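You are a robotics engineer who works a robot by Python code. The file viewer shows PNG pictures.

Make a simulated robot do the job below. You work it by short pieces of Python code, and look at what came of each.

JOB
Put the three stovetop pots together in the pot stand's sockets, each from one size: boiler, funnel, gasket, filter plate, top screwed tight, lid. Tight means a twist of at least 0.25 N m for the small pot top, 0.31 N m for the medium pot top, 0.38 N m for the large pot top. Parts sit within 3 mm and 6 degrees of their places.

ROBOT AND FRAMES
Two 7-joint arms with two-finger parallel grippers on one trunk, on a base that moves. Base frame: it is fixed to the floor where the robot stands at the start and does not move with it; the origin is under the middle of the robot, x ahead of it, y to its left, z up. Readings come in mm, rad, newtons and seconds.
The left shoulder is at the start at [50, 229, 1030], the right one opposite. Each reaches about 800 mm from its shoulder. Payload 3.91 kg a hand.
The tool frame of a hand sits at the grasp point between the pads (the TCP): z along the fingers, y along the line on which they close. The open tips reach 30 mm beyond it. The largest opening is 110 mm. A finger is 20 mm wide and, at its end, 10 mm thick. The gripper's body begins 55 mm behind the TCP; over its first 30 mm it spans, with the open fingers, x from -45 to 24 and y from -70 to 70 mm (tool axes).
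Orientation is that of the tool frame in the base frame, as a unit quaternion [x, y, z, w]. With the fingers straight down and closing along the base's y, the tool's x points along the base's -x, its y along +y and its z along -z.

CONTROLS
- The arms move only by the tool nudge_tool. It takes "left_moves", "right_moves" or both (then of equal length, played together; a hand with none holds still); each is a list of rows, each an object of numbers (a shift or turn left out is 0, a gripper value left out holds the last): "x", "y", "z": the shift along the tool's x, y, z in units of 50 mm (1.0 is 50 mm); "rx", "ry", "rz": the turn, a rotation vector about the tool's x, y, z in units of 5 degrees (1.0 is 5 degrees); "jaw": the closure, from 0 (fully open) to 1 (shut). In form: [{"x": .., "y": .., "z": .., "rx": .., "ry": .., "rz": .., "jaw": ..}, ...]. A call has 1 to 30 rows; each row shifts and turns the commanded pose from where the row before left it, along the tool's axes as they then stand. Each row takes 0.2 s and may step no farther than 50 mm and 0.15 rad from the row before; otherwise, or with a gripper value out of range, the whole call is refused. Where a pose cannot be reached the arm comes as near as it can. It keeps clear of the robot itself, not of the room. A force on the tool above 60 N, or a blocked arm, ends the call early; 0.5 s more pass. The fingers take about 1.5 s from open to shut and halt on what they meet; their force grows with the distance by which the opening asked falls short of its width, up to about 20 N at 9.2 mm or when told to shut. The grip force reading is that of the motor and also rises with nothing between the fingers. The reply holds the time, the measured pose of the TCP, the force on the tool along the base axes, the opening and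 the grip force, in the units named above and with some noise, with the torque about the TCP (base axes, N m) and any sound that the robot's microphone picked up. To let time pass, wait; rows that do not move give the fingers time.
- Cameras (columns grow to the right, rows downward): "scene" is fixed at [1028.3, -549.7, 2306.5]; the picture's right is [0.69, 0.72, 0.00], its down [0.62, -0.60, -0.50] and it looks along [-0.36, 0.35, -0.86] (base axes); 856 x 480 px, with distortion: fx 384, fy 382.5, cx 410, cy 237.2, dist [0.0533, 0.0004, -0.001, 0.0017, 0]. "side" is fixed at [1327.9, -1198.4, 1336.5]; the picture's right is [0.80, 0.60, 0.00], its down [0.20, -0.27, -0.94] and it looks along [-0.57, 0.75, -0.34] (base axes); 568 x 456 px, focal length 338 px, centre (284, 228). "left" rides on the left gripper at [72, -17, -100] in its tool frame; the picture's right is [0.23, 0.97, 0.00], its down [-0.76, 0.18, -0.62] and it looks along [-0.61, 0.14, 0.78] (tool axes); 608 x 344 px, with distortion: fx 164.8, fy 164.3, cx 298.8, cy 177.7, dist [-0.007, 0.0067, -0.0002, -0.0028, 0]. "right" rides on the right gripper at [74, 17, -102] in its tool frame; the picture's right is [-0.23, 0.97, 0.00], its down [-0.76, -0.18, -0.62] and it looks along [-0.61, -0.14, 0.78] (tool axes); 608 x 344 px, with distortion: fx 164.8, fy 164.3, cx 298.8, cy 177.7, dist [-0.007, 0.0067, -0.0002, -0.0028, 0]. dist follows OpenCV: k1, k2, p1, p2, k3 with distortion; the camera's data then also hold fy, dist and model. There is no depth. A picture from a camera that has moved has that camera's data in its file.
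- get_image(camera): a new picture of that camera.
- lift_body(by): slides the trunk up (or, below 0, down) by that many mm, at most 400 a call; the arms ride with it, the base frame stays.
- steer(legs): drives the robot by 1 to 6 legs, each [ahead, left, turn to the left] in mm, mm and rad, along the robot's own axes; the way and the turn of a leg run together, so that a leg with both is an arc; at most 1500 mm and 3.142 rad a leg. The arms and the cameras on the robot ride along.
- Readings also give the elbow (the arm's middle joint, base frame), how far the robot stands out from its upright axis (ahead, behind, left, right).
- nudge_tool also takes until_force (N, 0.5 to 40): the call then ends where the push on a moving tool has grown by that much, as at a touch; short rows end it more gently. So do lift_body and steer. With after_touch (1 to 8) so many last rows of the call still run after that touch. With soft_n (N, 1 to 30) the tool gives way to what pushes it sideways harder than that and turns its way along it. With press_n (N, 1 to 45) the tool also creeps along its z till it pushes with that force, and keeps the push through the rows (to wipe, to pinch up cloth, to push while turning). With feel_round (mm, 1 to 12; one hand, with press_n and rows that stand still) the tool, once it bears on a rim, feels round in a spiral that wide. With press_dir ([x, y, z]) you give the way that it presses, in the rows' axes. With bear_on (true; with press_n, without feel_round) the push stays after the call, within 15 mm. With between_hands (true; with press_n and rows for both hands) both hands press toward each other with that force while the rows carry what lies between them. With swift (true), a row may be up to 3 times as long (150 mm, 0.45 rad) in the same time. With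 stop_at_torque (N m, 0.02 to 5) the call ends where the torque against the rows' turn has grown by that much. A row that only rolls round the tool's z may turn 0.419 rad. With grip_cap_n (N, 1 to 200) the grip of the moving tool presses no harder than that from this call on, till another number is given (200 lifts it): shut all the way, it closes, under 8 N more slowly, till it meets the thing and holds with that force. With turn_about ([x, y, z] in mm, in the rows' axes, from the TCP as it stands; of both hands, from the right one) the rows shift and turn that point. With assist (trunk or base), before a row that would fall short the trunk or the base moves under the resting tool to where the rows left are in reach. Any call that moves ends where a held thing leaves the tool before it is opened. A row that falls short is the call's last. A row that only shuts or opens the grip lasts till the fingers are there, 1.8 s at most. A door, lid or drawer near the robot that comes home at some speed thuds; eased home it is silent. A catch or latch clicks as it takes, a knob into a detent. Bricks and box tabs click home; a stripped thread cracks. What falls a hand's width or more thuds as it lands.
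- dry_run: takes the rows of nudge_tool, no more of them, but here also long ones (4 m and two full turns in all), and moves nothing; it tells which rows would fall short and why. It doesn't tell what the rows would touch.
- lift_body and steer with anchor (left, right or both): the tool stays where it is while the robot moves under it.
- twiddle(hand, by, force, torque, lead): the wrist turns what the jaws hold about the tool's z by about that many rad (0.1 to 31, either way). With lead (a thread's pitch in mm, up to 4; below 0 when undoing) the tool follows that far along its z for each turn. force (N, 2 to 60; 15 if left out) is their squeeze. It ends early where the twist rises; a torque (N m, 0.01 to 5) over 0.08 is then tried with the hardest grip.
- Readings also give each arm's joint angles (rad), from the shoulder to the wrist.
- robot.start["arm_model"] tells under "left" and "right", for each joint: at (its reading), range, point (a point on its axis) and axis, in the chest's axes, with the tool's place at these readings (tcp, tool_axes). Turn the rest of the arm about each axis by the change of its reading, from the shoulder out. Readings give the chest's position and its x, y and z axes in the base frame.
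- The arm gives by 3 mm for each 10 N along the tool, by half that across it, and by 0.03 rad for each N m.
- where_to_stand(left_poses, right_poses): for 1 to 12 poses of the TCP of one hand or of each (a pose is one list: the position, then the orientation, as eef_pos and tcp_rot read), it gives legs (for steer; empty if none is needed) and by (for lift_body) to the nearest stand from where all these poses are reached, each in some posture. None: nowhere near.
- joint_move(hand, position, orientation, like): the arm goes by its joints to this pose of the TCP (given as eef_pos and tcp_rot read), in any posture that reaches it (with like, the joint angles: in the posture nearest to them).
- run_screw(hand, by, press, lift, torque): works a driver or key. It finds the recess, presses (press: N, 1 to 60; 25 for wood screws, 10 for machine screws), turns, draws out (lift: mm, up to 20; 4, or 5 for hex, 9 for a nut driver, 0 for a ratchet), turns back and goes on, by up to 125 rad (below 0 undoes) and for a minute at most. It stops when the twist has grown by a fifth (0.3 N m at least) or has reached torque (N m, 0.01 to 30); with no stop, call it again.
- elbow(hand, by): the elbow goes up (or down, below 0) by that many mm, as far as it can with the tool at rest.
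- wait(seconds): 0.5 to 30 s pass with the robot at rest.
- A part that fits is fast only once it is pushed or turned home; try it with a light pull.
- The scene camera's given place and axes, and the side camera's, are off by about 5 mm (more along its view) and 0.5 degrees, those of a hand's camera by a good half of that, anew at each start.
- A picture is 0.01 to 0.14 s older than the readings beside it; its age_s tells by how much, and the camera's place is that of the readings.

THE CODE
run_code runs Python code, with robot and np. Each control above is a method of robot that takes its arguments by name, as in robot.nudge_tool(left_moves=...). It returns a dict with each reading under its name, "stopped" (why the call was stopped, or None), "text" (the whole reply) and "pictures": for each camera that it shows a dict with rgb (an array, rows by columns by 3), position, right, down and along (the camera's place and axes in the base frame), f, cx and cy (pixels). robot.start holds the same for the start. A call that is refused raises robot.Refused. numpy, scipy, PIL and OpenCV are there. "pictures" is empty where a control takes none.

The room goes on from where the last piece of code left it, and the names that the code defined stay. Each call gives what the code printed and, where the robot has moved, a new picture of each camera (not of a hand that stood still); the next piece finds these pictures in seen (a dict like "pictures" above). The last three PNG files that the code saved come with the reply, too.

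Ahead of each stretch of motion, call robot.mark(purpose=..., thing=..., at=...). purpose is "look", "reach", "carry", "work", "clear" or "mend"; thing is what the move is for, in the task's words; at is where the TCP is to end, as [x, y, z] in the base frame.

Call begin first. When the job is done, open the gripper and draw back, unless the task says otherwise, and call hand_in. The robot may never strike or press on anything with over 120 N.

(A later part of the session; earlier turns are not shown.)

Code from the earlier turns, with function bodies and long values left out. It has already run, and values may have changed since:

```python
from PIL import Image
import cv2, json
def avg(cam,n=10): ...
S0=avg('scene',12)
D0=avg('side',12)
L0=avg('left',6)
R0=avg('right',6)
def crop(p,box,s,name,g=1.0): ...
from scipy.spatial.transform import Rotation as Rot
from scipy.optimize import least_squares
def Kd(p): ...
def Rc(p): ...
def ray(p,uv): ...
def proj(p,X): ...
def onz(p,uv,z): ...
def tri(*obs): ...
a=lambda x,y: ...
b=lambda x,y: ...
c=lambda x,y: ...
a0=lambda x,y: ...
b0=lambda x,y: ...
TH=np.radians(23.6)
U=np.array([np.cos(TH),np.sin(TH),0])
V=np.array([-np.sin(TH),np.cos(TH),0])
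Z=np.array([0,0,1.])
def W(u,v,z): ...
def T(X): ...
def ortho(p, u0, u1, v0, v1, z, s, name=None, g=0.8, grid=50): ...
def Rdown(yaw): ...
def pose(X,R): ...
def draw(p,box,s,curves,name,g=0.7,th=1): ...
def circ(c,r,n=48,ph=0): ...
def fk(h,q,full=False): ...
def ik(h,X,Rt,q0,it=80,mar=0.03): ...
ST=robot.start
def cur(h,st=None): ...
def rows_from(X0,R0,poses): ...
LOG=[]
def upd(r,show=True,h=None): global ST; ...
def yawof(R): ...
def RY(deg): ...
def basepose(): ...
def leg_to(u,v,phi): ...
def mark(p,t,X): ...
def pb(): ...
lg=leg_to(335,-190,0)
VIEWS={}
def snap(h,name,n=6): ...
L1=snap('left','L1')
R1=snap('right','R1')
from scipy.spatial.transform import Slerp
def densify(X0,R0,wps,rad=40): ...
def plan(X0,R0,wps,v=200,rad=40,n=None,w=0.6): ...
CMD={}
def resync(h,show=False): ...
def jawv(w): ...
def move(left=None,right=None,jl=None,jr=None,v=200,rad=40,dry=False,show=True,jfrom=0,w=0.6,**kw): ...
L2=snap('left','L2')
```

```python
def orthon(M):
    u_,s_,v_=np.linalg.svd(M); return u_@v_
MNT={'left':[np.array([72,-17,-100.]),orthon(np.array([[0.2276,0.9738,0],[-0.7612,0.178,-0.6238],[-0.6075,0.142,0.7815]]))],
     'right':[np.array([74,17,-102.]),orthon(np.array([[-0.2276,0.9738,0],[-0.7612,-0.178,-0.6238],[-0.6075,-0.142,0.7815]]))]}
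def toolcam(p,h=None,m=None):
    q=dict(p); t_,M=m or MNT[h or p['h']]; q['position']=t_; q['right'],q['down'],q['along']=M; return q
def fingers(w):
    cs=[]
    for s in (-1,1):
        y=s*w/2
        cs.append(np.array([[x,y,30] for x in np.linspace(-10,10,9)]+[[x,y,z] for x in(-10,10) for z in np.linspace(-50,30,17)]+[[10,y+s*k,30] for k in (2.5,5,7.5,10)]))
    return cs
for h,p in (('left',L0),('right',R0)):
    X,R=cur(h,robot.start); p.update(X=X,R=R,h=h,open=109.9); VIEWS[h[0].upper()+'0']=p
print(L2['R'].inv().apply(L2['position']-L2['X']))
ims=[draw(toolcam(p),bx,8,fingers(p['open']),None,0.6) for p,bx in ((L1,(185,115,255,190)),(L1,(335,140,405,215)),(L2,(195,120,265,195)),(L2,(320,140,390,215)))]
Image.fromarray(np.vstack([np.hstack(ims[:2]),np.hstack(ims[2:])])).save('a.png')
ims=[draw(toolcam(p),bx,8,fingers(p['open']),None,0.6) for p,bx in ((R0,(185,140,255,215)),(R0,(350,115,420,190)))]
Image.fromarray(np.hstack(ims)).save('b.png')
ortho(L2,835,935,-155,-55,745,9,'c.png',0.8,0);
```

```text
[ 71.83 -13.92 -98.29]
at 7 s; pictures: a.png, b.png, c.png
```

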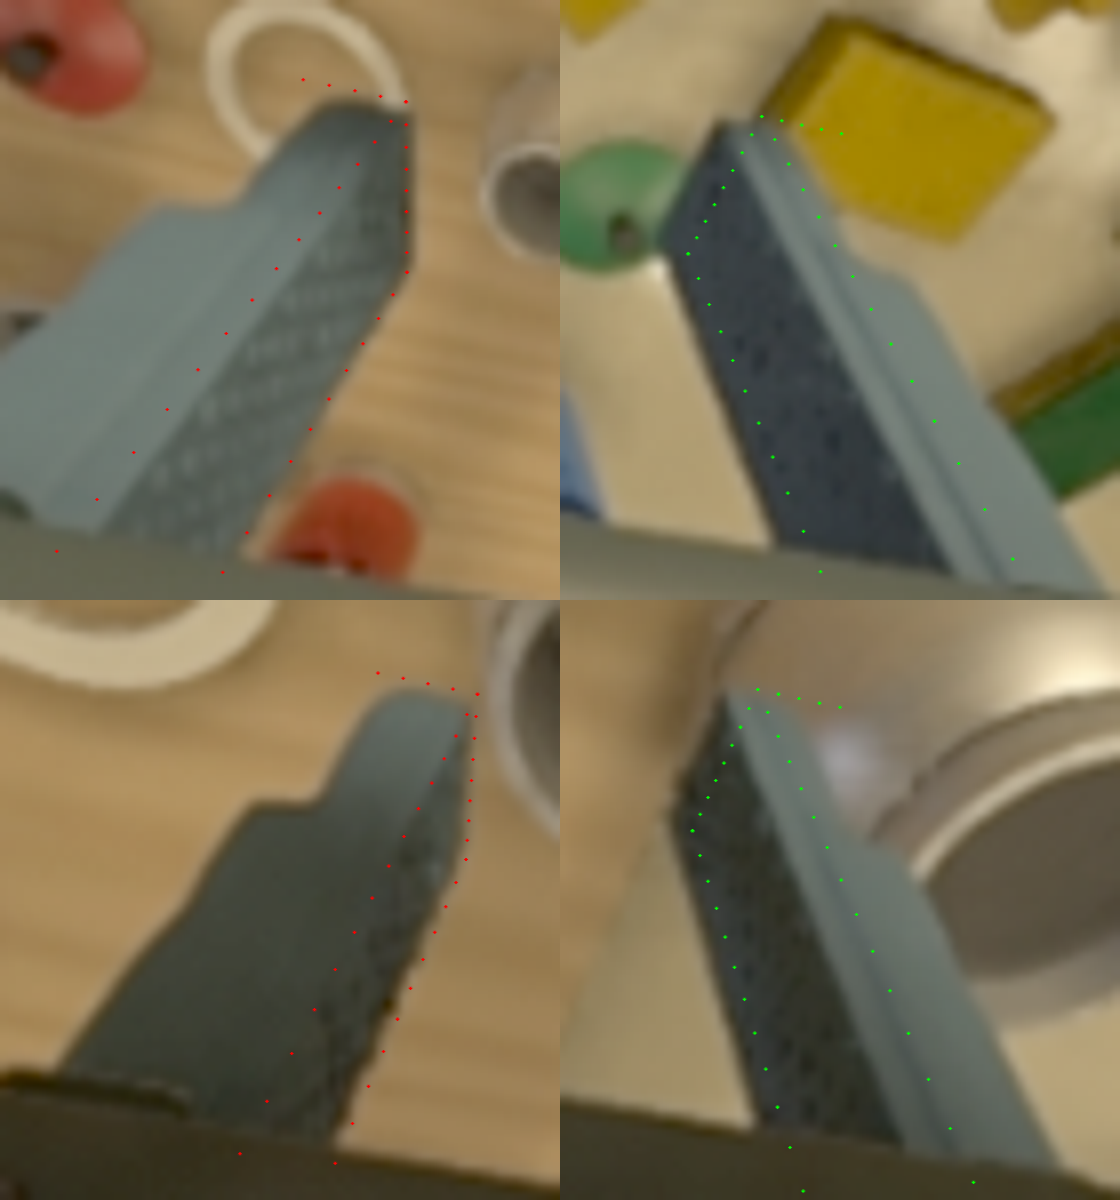

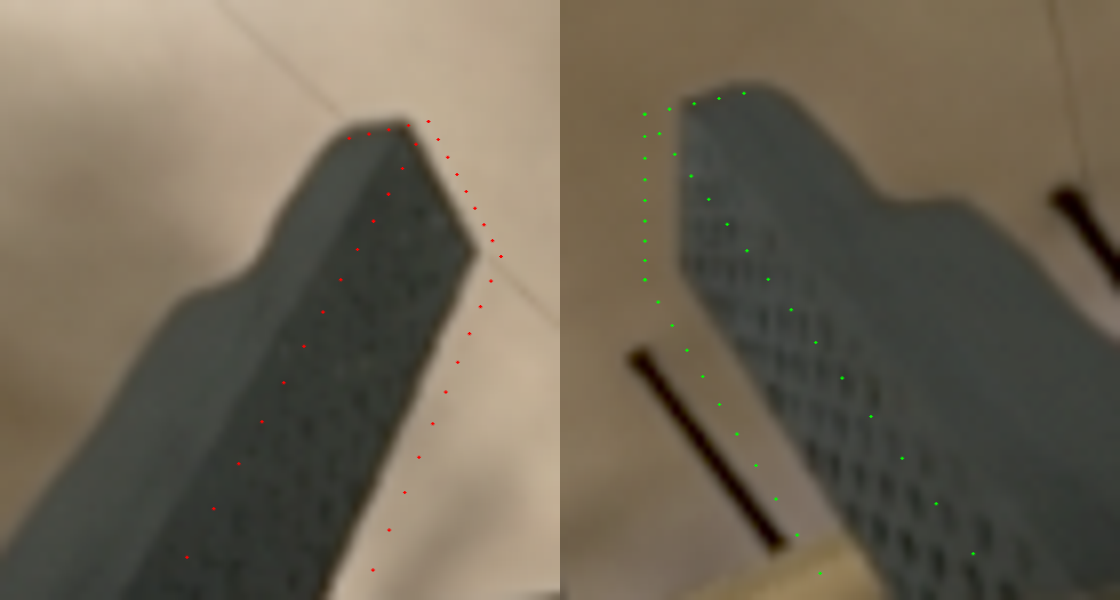

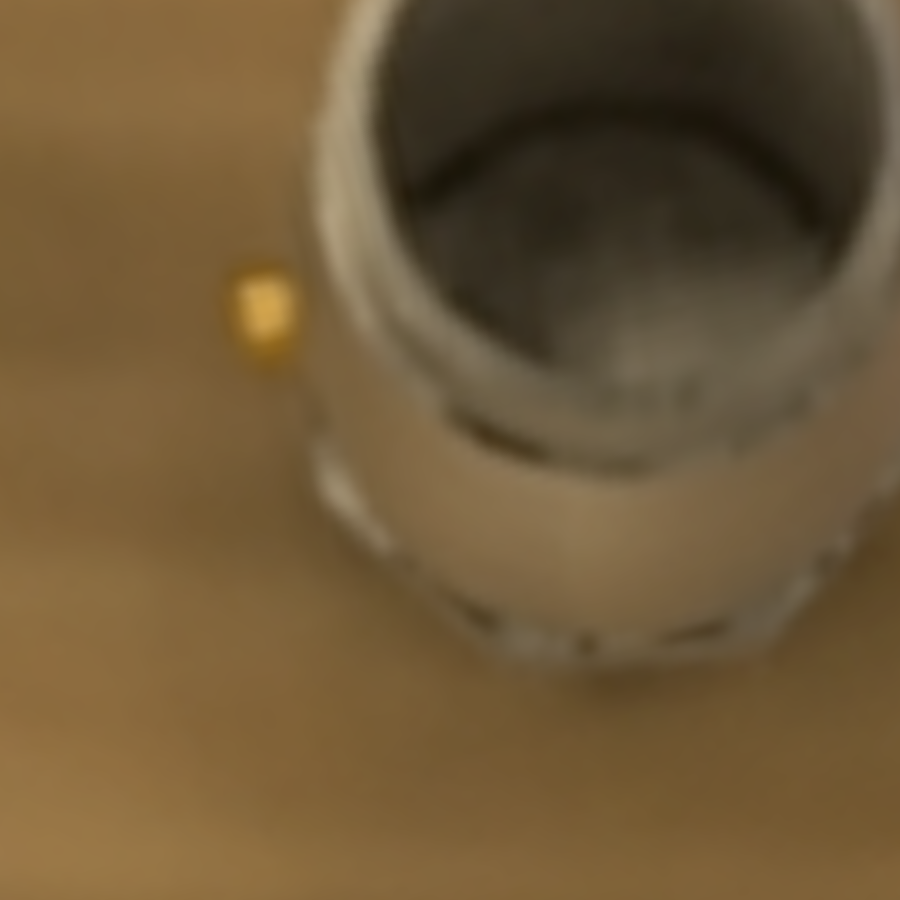

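```python
from scipy.ndimage import map_coordinates, gaussian_filter1d
def edge_search(p,q,nrm,rng=2.5,pol=0,thr=4,chan=None):
    # q: Nx2 predicted px, nrm: Nx2 unit normals; pol +1: brighter along the normal
    s=np.arange(-rng-2,rng+2.01,0.25); P_=q[:,None,:]+s[None,:,None]*nrm[:,None,:]-0.5
    tg=np.c_[-nrm[:,1],nrm[:,0]]; img=p['rgb'].astype(float)
    pr=np.stack([np.mean([map_coordinates(img[...,c],[P_[...,1]+k*tg[:,1:2],P_[...,0]+k*tg[:,0:1]],order=1,mode='nearest') for k in (-0.8,0,0.8)],0) for c in range(3)],-1)
    g=gaussian_filter1d(pr,2.0,axis=1,order=1)*4
    if chan is not None: m=(g@np.array(chan,float))*(pol or 1)
    elif pol==0: m=np.linalg.norm(g,axis=2)/1.7
    else: m=pol*g.mean(2)
    out=[];ok=[]
    for i in range(len(q)):
        mm=m[i].copy(); mm[np.abs(s)>rng]=-1e9; j=int(np.argmax(mm))
        good=m[i,j]>thr and m[i,j]>=m[i,j-1] and m[i,j]>=m[i,j+1] and 3<q[i,0]<img.shape[1]-3 and 3<q[i,1]<img.shape[0]-3
        d=0.5*(m[i,j-1]-m[i,j+1])/(m[i,j-1]-2*m[i,j]+m[i,j+1]-1e-9) if good else 0
        out.append(q[i]+(s[j]+0.25*d)*nrm[i]); ok.append(good)
    return np.array(out),np.array(ok)
def fline(kind,s,w,hw=10,zt=30):
    y=s*w/2
    return {'tip':(np.array([-hw,y,zt]),np.array([hw,y,zt])),'far':(np.array([-hw,y,-20]),np.array([-hw,y,zt])),'near':(np.array([hw,y,-25]),np.array([hw,y,zt]))}[kind]
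def ldist(p,A,B,uv):
    n=np.cross(A-p['position'],B-p['position']); n/=np.linalg.norm(n); return np.atleast_2d(ray(p,uv))@n*p['f']
def mnt_from(h,x,base=None):
    t_,M=(base or MNT0)[h]; return [t_+x[:3],M@Rot.from_rotvec(np.radians(x[3:6])).as_matrix()]
MNT0={h:[MNT[h][0].copy(),MNT[h][1].copy()] for h in MNT}
f8=lambda b,x,y:np.array([b[0]+x/8,b[1]+y/8])
corn={'left':[(L1,-1,10,f8((185,115),414,114)),(L1,-1,-10,f8((185,115),414,266)),(L1,1,10,f8((335,140),164,121)),(L1,1,-10,f8((335,140),97,247)),
 (L2,-1,10,f8((195,120),470,105)),(L2,-1,-10,f8((195,120),463,262)),(L2,1,10,f8((320,140),167,92)),(L2,1,-10,f8((320,140),110,220))],
 'right':[(R0,-1,10,f8((185,140),408,121)),(R0,-1,-10,f8((185,140),478,252)),(R0,1,10,f8((350,115),121,100)),(R0,1,-10,f8((350,115),119,265))]}
for h in corn:
    def res(x):
        m=mnt_from(h,x); return np.r_[np.concatenate([(proj(toolcam(p,m=m),[np.sign(xx)*x[6],s*p['open']/2,30])-uv)/0.4 for p,s,xx,uv in corn[h]]),x[:3]/4,x[3:6]/0.35,(x[6]-10)/1]
    r=least_squares(res,np.r_[np.zeros(6),10]); print(h,r.x,r.fun*0.4); MNT[h]=mnt_from(h,r.x)
def finger_obs(p,rng=1.5):
    out=[]; c=toolcam(p)
    for s in (-1,1):
        for kind in ('tip','far'):
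            A,B=fline(kind,s,p['open'],9.3); t=np.linspace(0.2,0.8,4) if kind=='tip' else np.linspace(0.1,0.9,7)
            q=proj(c,A+(B-A)*t[:,None]); d=q[-1]-q[0]; d/=np.linalg.norm(d)
            e,ok=edge_search(p,q,np.tile([-d[1],d[0]],(len(q),1)),rng,thr=5)
            if ok.any(): out.append((kind,s,e[ok]))
    return out
for nm in ('L0','L1','L2','R0','R1'):
    p=VIEWS[nm]
    for kind,s,e in finger_obs(p): print(nm,kind,s,ldist(toolcam(p),*fline(kind,s,p['open'],9.3),e))
```

```text
left [ 3.51  1.19 -5.45 -0.03  0.01  0.01  9.58] [-0.41  0.03 -0.35  0.5   0.1  -0.25  0.3  -0.17  0.66  0.02  0.22 -0.7  -0.19  0.16 -0.31  0.43  0.35  0.12 -0.54 -0.03  0.02  0.01 -0.17]
right [-4.69 -1.48  6.81 -0.01  0.    0.01  9.25] [-0.08 -0.08  0.2   0.07  0.    0.07 -0.1  -0.06 -0.47 -0.15  0.68 -0.01  0.    0.01 -0.3 ]
L0 tip -1 [0.42 0.41 0.48 0.58]
L0 far -1 [0.06 0.43 0.78 0.   0.01 0.21 0.17]
L0 tip 1 [-1.06 -1.01 -1.01 -1.09]
L0 far 1 [-0.56 -0.7  -0.66 -0.69 -0.6  -0.57 -0.66]
L1 tip -1 [0.42 0.39 0.44 0.45]
L1 far -1 [0.21 0.67 0.36 0.14 0.09 0.2  0.21]
L1 tip 1 [-1.15 -1.04 -0.98 -0.94]
L1 far 1 [-0.52 -0.62 -0.5  -0.58 -0.47 -0.43 -0.36]
L2 tip -1 [-0.25 -0.38 -0.05 -0.11]
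L2 far -1 [-0.41 -0.06 -0.27 -0.49 -0.46 -0.33 -0.07]
L2 tip 1 [-0.6  -0.83 -0.37 -0.39]
L2 far 1 [-0.1  -0.03 -0.17 -0.12 -0.06 -0.18 -0.23]
R0 tip -1 [0.16 0.2  0.2  0.33]
R0 far -1 [-0.19 -0.05 -0.16  0.01 -0.06 -0.03 -0.13]
R0 tip 1 [-0.03 -0.07 -0.14 -0.18]
R0 far 1 [-0.4  -0.34 -0.36 -0.17 -0.19 -0.33 -0.35]
R1 tip -1 [0.21 0.25 0.27 0.41]
R1 far -1 [ 0.03 -0.1   0.04 -0.02  0.03 -0.07]
R1 tip 1 [-0.03 -0.13 -0.07 -0.18]
R1 far 1 [-0.33 -0.29 -0.3  -0.32 -0.26 -0.28 -0.25]
at 7 s; pictures: none, as the robot has not moved
```

```python
S0['h']='scene'; D0['h']='side'; VIEWS['S0']=S0; VIEWS['D0']=D0
FS={'left':1.,'right':1.}; FIX={'scene':np.zeros(6),'side':np.zeros(6)}; DP={}
def mkcam(p,m=None,dp=None,fs=None,fx=None):
    q=dict(p)
    if p['h'] in FIX:
        x=FIX[p['h']] if fx is None else fx
        q['position']=p['position']+x[:3]; q['right'],q['down'],q['along']=orthon(Rc(p))@Rot.from_rotvec(np.radians(x[3:])).as_matrix().T
        return q
    t_,M=m or MNT[p['h']]; dp=p.get('dp',np.zeros(6)) if dp is None else dp; fs=FS[p['h']] if fs is None else fs
    R=(Rot.from_rotvec(np.radians(dp[3:]))*p['R']).as_matrix()
    q['position']=p['X']+dp[:3]+R@t_; q['right'],q['down'],q['along']=M@R.T; q['f']=p['f']*fs; q['fy']=p['fy']*fs
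    return q
def toolcam(p,h=None,m=None,fs=None):
    q=dict(p); t_,M=m or MNT[p['h']]; fs=FS[p['h']] if fs is None else fs
    q['position']=t_; q['right'],q['down'],q['along']=M; q['f']=p['f']*fs; q['fy']=p['fy']*fs; return q
def ringpts(c,C,r,th,t=0,inner=False):
    # silhouette of a ring wall: top at C[2], thickness t
    d=np.c_[np.cos(th),np.sin(th),0*th]; P_=C+r*d
    if t:
        face=((c['position']-P_)*d).sum(1)*(-1 if inner else 1)>0; P_[face,2]-=t
    return P_
def ring_edges(c,C,r,t=0,inner=False,rng=2.5,pol=0,n=36,thr=4,arc=None,chan=None):
    th=np.linspace(0,2*np.pi,n,endpoint=False) if arc is None else np.radians(np.linspace(arc[0],arc[1],n))+TH
    P_=ringpts(c,C,r,th,t,inner); q=proj(c,P_)
    tg=proj(c,P_+np.c_[-np.sin(th),np.cos(th),0*th]*0.1)-q; nr=np.c_[tg[:,1],-tg[:,0]]; nr/=np.linalg.norm(nr,axis=1)[:,None]
    o=proj(c,P_+np.c_[np.cos(th),np.sin(th),0*th]*0.1)-q; nr*=np.sign((nr*o).sum(1))[:,None]
    e,ok=edge_search(c,q,nr,rng,pol,thr,chan); return th[ok],e[ok],nr[ok]
def ring_res(c,C,r,ob,t=0,inner=False):
    th,e,nr=ob; return ((proj(c,ringpts(c,C,r,th,t,inner))-e)*nr).sum(1)
def ring_track(c,C,r,t=0,inner=False,pol=0,rngs=(4,2.5,1.5),arc=None,free='uvr',n=36,thr=4,chan=None):
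    C=np.array(C,float); ax={'u':np.r_[U,0],'v':np.r_[V,0],'z':np.r_[Z,0],'r':np.r_[0,0,0,1.]}; B=np.array([ax[k] for k in free]); x=np.r_[C,r]
    for rg in rngs:
        ob=ring_edges(c,x[:3],x[3],t,inner,rg,pol,n,thr,arc,chan)
        if len(ob[0])<6: return x,None,9
        f=lambda y:np.r_[ring_res(c,(x+y@B)[:3],(x+y@B)[3],ob,t,inner),y*0.01]
        s=least_squares(f,np.zeros(len(B)),loss='cauchy',f_scale=0.4); x=x+s.x@B
    ob=ring_edges(c,x[:3],x[3],t,inner,1.2,pol,n,thr,arc,chan); rs=ring_res(c,x[:3],x[3],ob,t,inner); k=np.abs(rs)<0.7
    return x,tuple(o[k] for o in ob),float(np.sqrt(np.mean(rs[k]**2))) if k.any() else 9
# name: centre, r, t, inner, polarity, channel
BL=(-0.7,0,0.7)
FE={'gL':[W(883,-212,747),39,3,False,-1,(0,0.3,0.7)],'gM':[W(579,57,734),31.5,3,False,-1,(0,0.3,0.7)],
'lidR':[W(880,-302,748),32,1.5,False,1,(0,1,0)],'lidB':[W(726,45,735),45,1.5,False,1,(1,0,0)],'lidG':[W(941,220,735),38,1.5,False,1,(1,0,0)],
'boS':[W(881,-106,801),21.5,0,True,1,None],'boM':[W(898,35,808),28,0,True,1,None],'gS':[W(771,-283,753),25,3,False,-1,(0,0.3,0.7)],
'plL':[W(867,-398,755),39.5,2,False,-1,(0,0,1)],'fS':[W(786,-503,799),18,0,True,1,None]}
VIS={'S0':['gL','gM','lidR','lidB','lidG','boS','boM','gS','plL','fS'],'D0':[],'L0':['gM'],'R0':['gM','lidB'],'L1':['gM','lidR','lidB','lidG','boS','boM','gS','plL','gL'],'R1':['lidR','lidB','lidG','gS','plL','fS','boM'],'L2':['gL','lidR','lidG','boS','boM']}
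OBS={}
def collect(vn,names):
    c=mkcam(VIEWS[vn]); cs=[]
    for k in names:
        C,r,t,inn,pol,ch=FE[k]; x,ob,e=ring_track(c,C,r,t,inn,pol,chan=ch)
        print(vn,k,T(x[:3]),round(x[3],2),0 if ob is None else len(ob[0]),round(e,2))
        if ob is not None and len(ob[0])>=14: OBS[vn,k]=ob
for vn in VIS: collect(vn,VIS[vn])
def showobs(vn,name,s=2.4):
    p=VIEWS[vn]; im=np.array(Image.fromarray((255*(p['rgb']/255.)**0.7).astype(np.uint8)).crop((0,0,608,230)).resize((int(608*s),int(230*s)),Image.BICUBIC))
    for (v_,k),ob in OBS.items():
        if v_==vn:
            for x,y in ob[1]*s: cv2.circle(im,(int(x),int(y)),1,(255,0,255),-1)
    if name: Image.fromarray(im).save(name)
    return im
Image.fromarray(np.vstack([showobs(v_,None) for v_ in ('L1','R1','L2')])).save('a.png')
```

```text
S0 gL [ 883.25 -210.02  747.  ] 38.33 36 0.07
S0 gM [577.52  61.45 734.  ] 31.34 36 0.07
S0 lidR [ 881.17 -301.92  748.  ] 31.33 36 0.21
S0 lidB [725.98  45.5  735.  ] 45.72 33 0.15
S0 lidG [942.52 221.96 735.  ] 38.29 36 0.14
S0 boS [ 880.38 -105.19  801.  ] 18.68 36 0.11
S0 boM [901.47  36.96 808.  ] 24.26 36 0.27
S0 gS [ 770.45 -282.01  753.  ] 24.62 36 0.11
S0 plL [ 867.33 -395.32  755.  ] 38.94 36 0.1
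S0 fS [ 785.56 -503.02  799.  ] 17.61 36 0.06
L0 gM [589.57  52.75 734.  ] 31.72 10 0.43
R0 gM [581.11  55.77 734.  ] 30.33 3 0.26
R0 lidB [726.  45. 735.] 45.0 0 9
L1 gM [579.76  56.95 734.  ] 32.83 6 0.36
L1 lidR [ 885.89 -306.3   748.  ] 34.59 10 0.31
L1 lidB [738.92  23.54 735.  ] 46.3 36 0.09
L1 lidG [946.42 216.42 735.  ] 43.06 8 0.36
L1 boS [ 885.68 -107.9   801.  ] 26.79 9 0.32
L1 boM [902.8   25.53 808.  ] 25.44 10 0.36
L1 gS [ 770.05 -273.55  753.  ] 20.21 10 0.26
L1 plL [ 865.43 -387.54  755.  ] 39.69 5 0.22
L1 gL [ 883. -212.  747.] 39.0 0 9
R1 lidR [ 883.33 -292.79  748.  ] 33.06 10 0.23
R1 lidB [740.87  38.3  735.  ] 47.22 31 0.24
R1 lidG [962.66 217.97 735.  ] 40.48 33 0.39
R1 gS [ 773.78 -283.17  753.  ] 23.34 9 0.32
R1 plL [ 883.3  -410.71  755.  ] 38.98 35 0.29
R1 fS [ 806.68 -526.83  799.  ] 7.11 19 0.26
R1 boM [903.89  32.09 808.  ] 27.01 6 0.38
L2 gL [ 883. -212.  747.] 39.0 0 9
L2 lidR [ 881.37 -308.72  748.  ] 34.31 0 9
L2 lidG [960.28 220.08 735.  ] 41.94 28 0.35
L2 boS [ 881.84 -105.66  801.  ] 19.45 0 9
L2 boM [898.77  34.38 808.  ] 29.16 6 0.2
at 7 s; pictures: a.png
```

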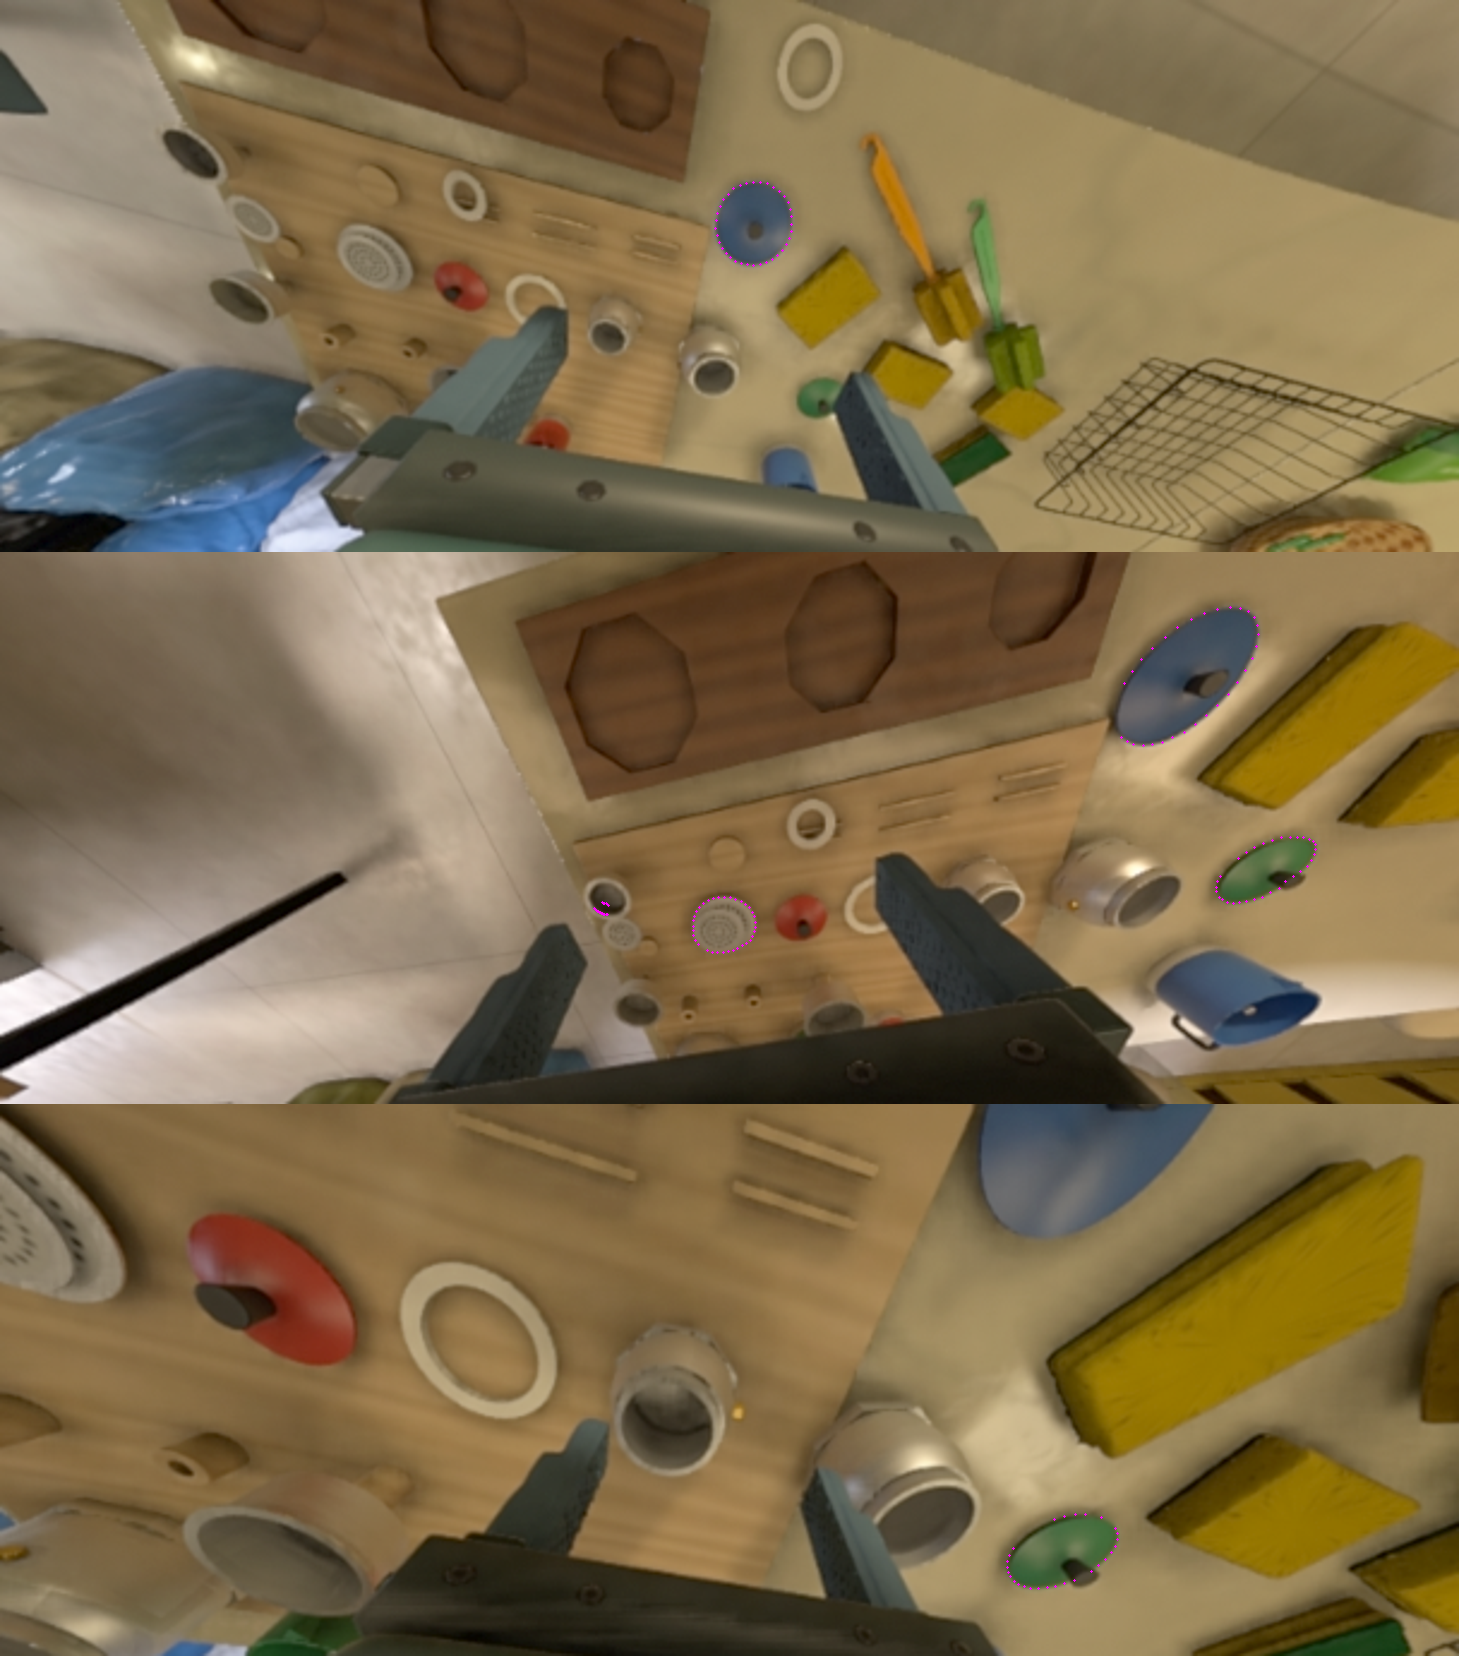

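```python
from scipy.ndimage import gaussian_filter
def coarse(c,C,r,t,inner,pol,chan,rng=30,step=1.0,arc=None):
    img=c['rgb'].astype(float)@np.array(chan if chan is not None else (1/3,)*3,float); img=gaussian_filter(img,0.7)
    th=np.linspace(0,2*np.pi,36,endpoint=False) if arc is None else np.radians(np.linspace(arc[0],arc[1],36))+TH
    P_=ringpts(c,C,r,th,t,inner); d=np.c_[np.cos(th),np.sin(th),0*th]
    g=np.arange(-rng,rng+.1,step); du,dv=np.meshgrid(g,g); D=du.ravel()[:,None]*U+dv.ravel()[:,None]*V
    mm=np.linalg.norm(C-c['position'])/c['f']*0.9
    def smp(k):
        q=proj(c,D[:,None,:]+(P_+d*k)[None])-0.5; return map_coordinates(img,[q[...,1],q[...,0]],order=1,mode='nearest')
    e=(smp(mm)-smp(-mm)); e=e*pol if pol else np.abs(e)
    sc=np.tanh(e/12).mean(1); i=np.argmax(sc); return C+D[i],sc[i]
FE['boS'][1]=19; FE['boM'][1]=25.5
def collect(vn,names,rng=28):
    c=mkcam(VIEWS[vn])
    for k in names:
        C,r,t,inn,pol,ch=FE[k]; C,sc=coarse(c,C,r,t,inn,pol,ch,rng,max(rng/24,0.5)); x,ob,e=ring_track(c,C,r,t,inn,pol,chan=ch,rngs=(2,1.5))
        print(vn,k,T(x[:3]),round(x[3],2),0 if ob is None else len(ob[0]),round(e,2),round(sc,2))
        OBS.pop((vn,k),None)
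        if ob is not None and len(ob[0])>=18: OBS[vn,k]=ob
for vn in VIS:
    if vn!='S0': collect(vn,VIS[vn])
FOBS={nm:finger_obs(VIEWS[nm]) for nm in ('L1','L2','R0')}
HW={'hw':9.4,'zt':30.,'dw':0.}
def bundle(verbose=True,sig=0.3):
    vs=sorted({v for v,k in OBS if VIEWS[v]['h'] not in FIX}); fs=sorted({k for v,k in OBS})
    x0=np.r_[np.zeros(12),0,0,FIX['scene'],HW['hw'],HW['zt'],HW['dw'],np.concatenate([VIEWS[v].get('dp',np.zeros(6)) for v in vs]),np.concatenate([np.r_[FE[k][0],FE[k][1]] for k in fs])]
    for i,h in enumerate(('left','right')):
        x0[6*i:6*i+3]=MNT[h][0]-MNT0[h][0]; x0[6*i+3:6*i+6]=np.degrees(Rot.from_matrix(MNT0[h][1].T@MNT[h][1]).as_rotvec()); x0[12+i]=(FS[h]-1)*100
    o1=23; o2=o1+6*len(vs)
    def res(x,parts=False):
        m={'left':mnt_from('left',x[:6]),'right':mnt_from('right',x[6:12])}; f={'left':1+x[12]/100,'right':1+x[13]/100}
        cams={v:mkcam(VIEWS[v],m[VIEWS[v]['h']],x[o1+6*i:o1+6*i+6],f[VIEWS[v]['h']]) for i,v in enumerate(vs)}; cams['S0']=mkcam(S0,fx=x[14:20])
        out={}
        for (v,k),ob in OBS.items():
            j=o2+4*fs.index(k); out[v,k]=ring_res(cams[v],x[j:j+3],x[j+3],ob,FE[k][2],FE[k][3])/(sig*1.7)
        for v,obs in FOBS.items():
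            p=VIEWS[v]; c=toolcam(p,m=m[p['h']],fs=f[p['h']])
            out[v,'fing']=np.concatenate([ldist(c,*fline(kind,s,p['open']+x[22],x[20],x[21]),e) for kind,s,e in obs])/(sig*2.5)
        for h in corn: out[h,'corn']=np.concatenate([(proj(toolcam(p,m=m[h],fs=f[h]),[np.sign(xx)*x[20],s*(p['open']+x[22])/2,x[21]])-uv)/0.7 for p,s,xx,uv in corn[h]])
        pr=np.r_[x[0:3]/5,x[3:6]/0.4,x[6:9]/5,x[9:12]/0.4,x[12:14]/1.0,x[14:17]/8,x[17:20]/0.6,(x[20]-9.7)/0.7,(x[21]-30)/0.4,x[22]/0.5,(x[o1:o2].reshape(-1,6)/[.6,.6,.6,.12,.12,.12]).ravel(),(x[o2:]-x0[o2:])/50]
        if parts: return out
        return np.r_[np.concatenate(list(out.values())),pr]
    r=least_squares(res,x0,loss='soft_l1',f_scale=1.5,max_nfev=25); x=r.x; sd=np.sqrt(np.diag(np.linalg.inv(r.jac.T@r.jac)))
    MNT['left']=mnt_from('left',x[:6]); MNT['right']=mnt_from('right',x[6:12]); FS.update(left=1+x[12]/100,right=1+x[13]/100); FIX['scene']=x[14:20]; HW.update(hw=x[20],zt=x[21],dw=x[22])
    for i,v in enumerate(vs): VIEWS[v]['dp']=x[o1+6*i:o1+6*i+6]
    for i,k in enumerate(fs): FE[k][0]=x[o2+4*i:o2+4*i+3]; FE[k][1]=x[o2+4*i+3]
    print('left',x[:6],sd[:6],'\nright',x[6:12],sd[6:12],'\nf%',x[12:14],sd[12:14],'scene',x[14:20],'fing',x[20:23])
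    if verbose:
        for v in vs: print(v,VIEWS[v]['dp'])
        for i,k in enumerate(fs): print(k,T(FE[k][0]),round(FE[k][1],2),sd[o2+4*i:o2+4*i+4])
    print({k:round(float(np.sqrt(np.mean(v**2))),2) for k,v in res(x,True).items() if np.sqrt(np.mean(v**2))>0.7})
bundle()
```

```text
L0 gM [604.07  36.13 734.  ] 31.25 36 0.15 0.93
R0 gM [600.39  88.   734.  ] 30.75 6 0.29 0.23
R0 lidB [767.06  42.13 735.  ] 49.66 13 0.31 0.57
L1 gM [588.96  37.87 734.  ] 31.65 36 0.1 0.99
L1 lidR [ 894.55 -326.86  748.  ] 32.11 34 0.22 0.93
L1 lidB [738.86  23.47 735.  ] 46.34 36 0.09 1.0
L1 lidG [959.18 202.56 735.  ] 39.4 28 0.11 0.7
L1 boS [ 894.82 -128.09  801.  ] 20.17 36 0.07 0.98
L1 boM [917.14  15.53 808.  ] 26.66 36 0.25 1.0
L1 gS [ 782.88 -304.68  753.  ] 23.07 34 0.42 0.98
L1 plL [ 880.04 -419.78  755.  ] 38.74 30 0.23 0.97
L1 gL [ 897.03 -235.06  747.  ] 38.44 25 0.08 0.67
R1 lidR [ 897.57 -316.34  748.  ] 32.45 32 0.15 0.87
R1 lidB [740.87  38.3  735.  ] 47.2 31 0.24 0.91
R1 lidG [962.66 217.99 735.  ] 40.46 33 0.39 0.99
R1 gS [ 784.89 -295.29  753.  ] 24.84 36 0.16 0.99
R1 plL [ 883.29 -410.71  755.  ] 38.97 35 0.29 0.89
R1 fS [ 798.18 -517.55  799.  ] 18.61 36 0.07 0.99
R1 boM [920.46  30.66 808.  ] 25.94 18 0.4 0.96
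L2 gL [ 896.02 -236.02  747.  ] 40.21 36 0.16 0.99
L2 lidR [ 892.58 -324.22  748.  ] 32.56 12 0.35 0.66
L2 lidG [960.12 219.9  735.  ] 41.98 31 0.39 0.8
L2 boS [ 895.83 -122.31  801.  ] 19.76 17 0.28 0.69
L2 boM [913.69  27.68 808.  ] 25.53 26 0.31 0.87
left [ 0.56  0.51 -2.91  0.19 -1.25  0.3 ] [0.86 0.48 3.85 0.15 0.27 0.14] 
right [-5.91 -2.15 11.05  0.11 -0.51  0.28] [0.81 0.54 3.92 0.17 0.26 0.17] 
f% [-0.51 -0.46] [0.48 0.48] scene [ 3.75 -3.68 -0.22 -0.11 -0.26  0.13] fing [ 9.49 34.38 -0.03]
L0 [-1.89 -0.01  0.05  0.02  0.08  0.04]
L1 [-0.3   4.38  0.21  0.15 -0.34  0.07]
L2 [-1.46  3.39 -4.18 -0.11  0.14 -0.04]
R1 [-0.81  0.18 -1.55  0.    0.08  0.03]
boM [905.3   21.82 812.32] 24.43 [1.42 1.91 4.84 0.19]
boS [ 884.57 -119.85  807.15] 19.27 [1.47 1.49 4.79 0.23]
fS [ 791.93 -513.31  798.51] 18.05 [1.82 1.37 4.84 0.2 ]
gL [ 887.8  -224.75  753.93] 37.57 [1.6  1.4  4.95 0.21]
gM [584.25  40.57 746.26] 30.6 [1.68 1.35 4.95 0.21]
gS [ 776.57 -294.83  756.65] 23.74 [1.48 1.14 4.8  0.19]
lidB [730.76  27.59 744.28] 45.46 [1.5  1.58 4.89 0.25]
lidG [945.77 204.64 741.6 ] 39.11 [1.81 2.76 5.25 0.25]
lidR [ 885.95 -314.89  752.18] 31.41 [1.72 1.33 4.96 0.22]
plL [ 873.06 -407.17  757.6 ] 38.13 [1.82 1.32 4.96 0.23]
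{('L1', 'boM'): 1.27, ('L1', 'gS'): 1.25, ('R1', 'lidG'): 0.75, ('R1', 'boM'): 0.93, ('L2', 'lidG'): 0.85, ('L2', 'boM'): 1.09, ('left', 'corn'): 0.74}
at 7 s; pictures: none, as the robot has not moved
```

```python
BIAS={'left':np.zeros(3),'right':np.zeros(3)}
def bundle(verbose=True,sig=0.3,bs=2.0):
    vs=sorted({v for v,k in OBS if VIEWS[v]['h'] not in FIX}); fs=sorted({k for v,k in OBS})
    x0=np.r_[np.zeros(12),0,0,FIX['scene'],HW['hw'],HW['zt'],HW['dw'],BIAS['left'],BIAS['right'],np.concatenate([VIEWS[v].get('dp',np.zeros(6))-np.r_[BIAS[VIEWS[v]['h']],0,0,0] for v in vs]),np.concatenate([np.r_[FE[k][0],FE[k][1]] for k in fs])]
    for i,h in enumerate(('left','right')):
        x0[6*i:6*i+3]=MNT[h][0]-MNT0[h][0]; x0[6*i+3:6*i+6]=np.degrees(Rot.from_matrix(MNT0[h][1].T@MNT[h][1]).as_rotvec()); x0[12+i]=(FS[h]-1)*100
    o1=29; o2=o1+6*len(vs)
    rob=lambda e:np.sign(e)*np.sqrt(2.25*np.log1p(e*e/2.25))
    def dpv(x,i): return x[o1+6*i:o1+6*i+6]+np.r_[x[23:26] if VIEWS[vs[i]]['h']=='left' else x[26:29],0,0,0]
    def res(x,parts=False):
        m={'left':mnt_from('left',x[:6]),'right':mnt_from('right',x[6:12])}; f={'left':1+x[12]/100,'right':1+x[13]/100}
        cams={v:mkcam(VIEWS[v],m[VIEWS[v]['h']],dpv(x,i),f[VIEWS[v]['h']]) for i,v in enumerate(vs)}; cams['S0']=mkcam(S0,fx=x[14:20])
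        out={}
        for (v,k),ob in OBS.items():
            j=o2+4*fs.index(k); e=ring_res(cams[v],x[j:j+3],x[j+3],ob,FE[k][2],FE[k][3]); out[v,k]=(e-0.6*e.mean())/(sig*1.7)
        for v,obs in FOBS.items():
            p=VIEWS[v]; c=toolcam(p,m=m[p['h']],fs=f[p['h']])
            out[v,'fing']=np.concatenate([ldist(c,*fline(kind,s,p['open']+x[22],x[20],x[21]),e) for kind,s,e in obs])/(sig*2.5)
        for h in corn: out[h,'corn']=np.concatenate([(proj(toolcam(p,m=m[h],fs=f[h]),[np.sign(xx)*x[20],s*(p['open']+x[22])/2,x[21]])-uv)/0.7 for p,s,xx,uv in corn[h]])
        pr=np.r_[x[0:3]/5,x[3:6]/0.4,x[6:9]/5,x[9:12]/0.4,x[12:14]/1.0,x[14:17]/8,x[17:20]/0.6,(x[20]-9.7)/0.7,(x[21]-30)/0.3,x[22]/0.5,x[23:29]/bs,(x[o1:o2].reshape(-1,6)/[.6,.6,.6,.12,.12,.12]).ravel(),(x[o2:]-x0[o2:])/100]
        if parts: return out
        return np.r_[rob(np.concatenate(list(out.values()))),pr]
    r=least_squares(res,x0,max_nfev=30,x_scale='jac'); x=r.x; sd=np.sqrt(np.diag(np.linalg.inv(r.jac.T@r.jac)))
    MNT['left']=mnt_from('left',x[:6]); MNT['right']=mnt_from('right',x[6:12]); FS.update(left=1+x[12]/100,right=1+x[13]/100); FIX['scene']=x[14:20]; HW.update(hw=x[20],zt=x[21],dw=x[22]); BIAS.update(left=x[23:26],right=x[26:29])
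    for i,v in enumerate(vs): VIEWS[v]['dp']=dpv(x,i)
    for i,k in enumerate(fs): FE[k][0]=x[o2+4*i:o2+4*i+3]; FE[k][1]=x[o2+4*i+3]
    print('cost',round(r.cost,1),'left',x[:6],sd[:6],'\nright',x[6:12],sd[6:12],'\nf%',x[12:14],sd[12:14],'scene',x[14:20],'fing',x[20:23],'bias',x[23:29])
    if verbose:
        for i,v in enumerate(vs): print(v,x[o1+6*i:o1+6*i+6])
        for i,k in enumerate(fs): print(k,T(FE[k][0]),round(FE[k][1],2),sd[o2+4*i:o2+4*i+4])
    print({k:round(float(np.sqrt(np.mean(v**2))),2) for k,v in res(x,True).items() if np.sqrt(np.mean(v**2))>0.7})
VIS['R1'].remove('boM')
for vn in VIS:
    if vn!='S0': collect(vn,VIS[vn],12)
bundle()
Image.fromarray(np.vstack([showobs(v_,None) for v_ in ('L1','R1','L2')])).save('a.png')
```

```text
L0 gM [584.37  40.55 746.26] 29.75 36 0.2 0.92
R0 gM [594.45  42.17 746.26] 29.65 34 0.31 0.98
R0 lidB [744.77  30.42 744.28] 46.87 26 0.41 0.96
L1 gM [584.29  40.61 746.26] 30.89 36 0.1 0.99
L1 lidR [ 885.92 -315.13  752.18] 31.35 34 0.21 0.93
L1 lidB [730.67  27.53 744.28] 45.27 36 0.1 1.0
L1 lidG [945.1  204.17 741.6 ] 38.34 28 0.11 0.71
L1 boS [ 884.63 -119.89  807.15] 19.61 36 0.07 0.99
L1 boM [906.67  20.72 812.32] 26.04 36 0.25 1.0
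L1 gS [ 777.06 -295.    756.65] 22.63 33 0.4 0.99
L1 plL [ 873.18 -407.38  757.6 ] 38.03 31 0.26 0.98
L1 gL [ 886.64 -224.25  753.93] 37.38 25 0.08 0.67
R1 lidR [ 885.79 -314.94  752.18] 31.53 32 0.14 0.88
R1 lidB [730.84  27.56 744.28] 45.63 30 0.21 1.0
R1 lidG [945.36 204.37 741.6 ] 39.32 33 0.38 1.0
R1 gS [ 776.52 -294.84  756.65] 24.25 36 0.16 0.99
R1 plL [ 873.24 -407.22  757.6 ] 38.05 35 0.29 0.9
R1 fS [ 792.12 -513.31  798.51] 18.27 36 0.07 0.99
L2 gL [ 887.89 -224.88  753.93] 37.51 36 0.21 1.0
L2 lidR [ 886.91 -317.08  752.18] 31.65 26 0.29 0.76
L2 lidG [946.05 204.82 741.6 ] 39.49 28 0.29 0.98
L2 boS [ 886.39 -121.12  807.15] 20.82 32 0.12 0.8
L2 boM [904.54  21.87 812.32] 23.74 25 0.28 0.88
cost 125.6 left [ 3.52  1.25 -7.23 -0.04 -0.25  0.02] [0.64 0.37 0.95 0.12 0.14 0.11] 
right [-4.02 -1.35  5.67 -0.03  0.    0.08] [0.73 0.44 0.87 0.14 0.2  0.13] 
f% [0.1  0.48] [0.38 0.43] scene [-1.81  2.68 -9.94 -0.1  -0.42 -0.04] fing [ 9.45 29.99  0.29] bias [ 1.03  0.07  0.09 -0.93 -0.22  0.49]
L0 [ 0.07 -0.12  0.02 -0.02 -0.03 -0.02]
L1 [ 0.08  0.28  0.29  0.03 -0.09  0.09]
L2 [-0.06 -0.16 -0.3  -0.04  0.14 -0.06]
R0 [-0.01 -0.05 -0.11 -0.03  0.04  0.01]
R1 [-0.07  0.03  0.16  0.06 -0.03 -0.02]
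boM [906.16  14.26 824.37] 24.55 [1.73 1.77 2.01 0.38]
boS [ 886.42 -125.29  818.95] 20.25 [1.71 1.61 2.1  0.26]
fS [ 793.37 -512.8   809.9 ] 17.87 [1.8  1.73 2.12 0.45]
gL [ 889.15 -228.06  765.46] 37.32 [1.73 1.6  2.05 0.27]
gM [590.42  34.53 755.39] 30.06 [1.74 1.67 1.92 0.26]
gS [ 779.06 -297.36  768.93] 23.38 [1.68 1.57 2.04 0.38]
lidB [735.07  20.58 756.03] 44.8 [1.77 1.67 1.98 0.3 ]
lidG [947.74 193.67 754.63] 38.07 [1.93 2.27 2.4  0.36]
lidR [ 886.9  -317.73  765.69] 30.99 [1.73 1.61 1.98 0.23]
plL [ 873.68 -408.56  771.21] 37.59 [1.79 1.64 2.09 0.41]
{('R1', 'boM'): 0.94, ('L1', 'boM'): 0.88, ('L1', 'gS'): 0.89, ('L2', 'boM'): 1.55}
at 7 s; pictures: a.png
```

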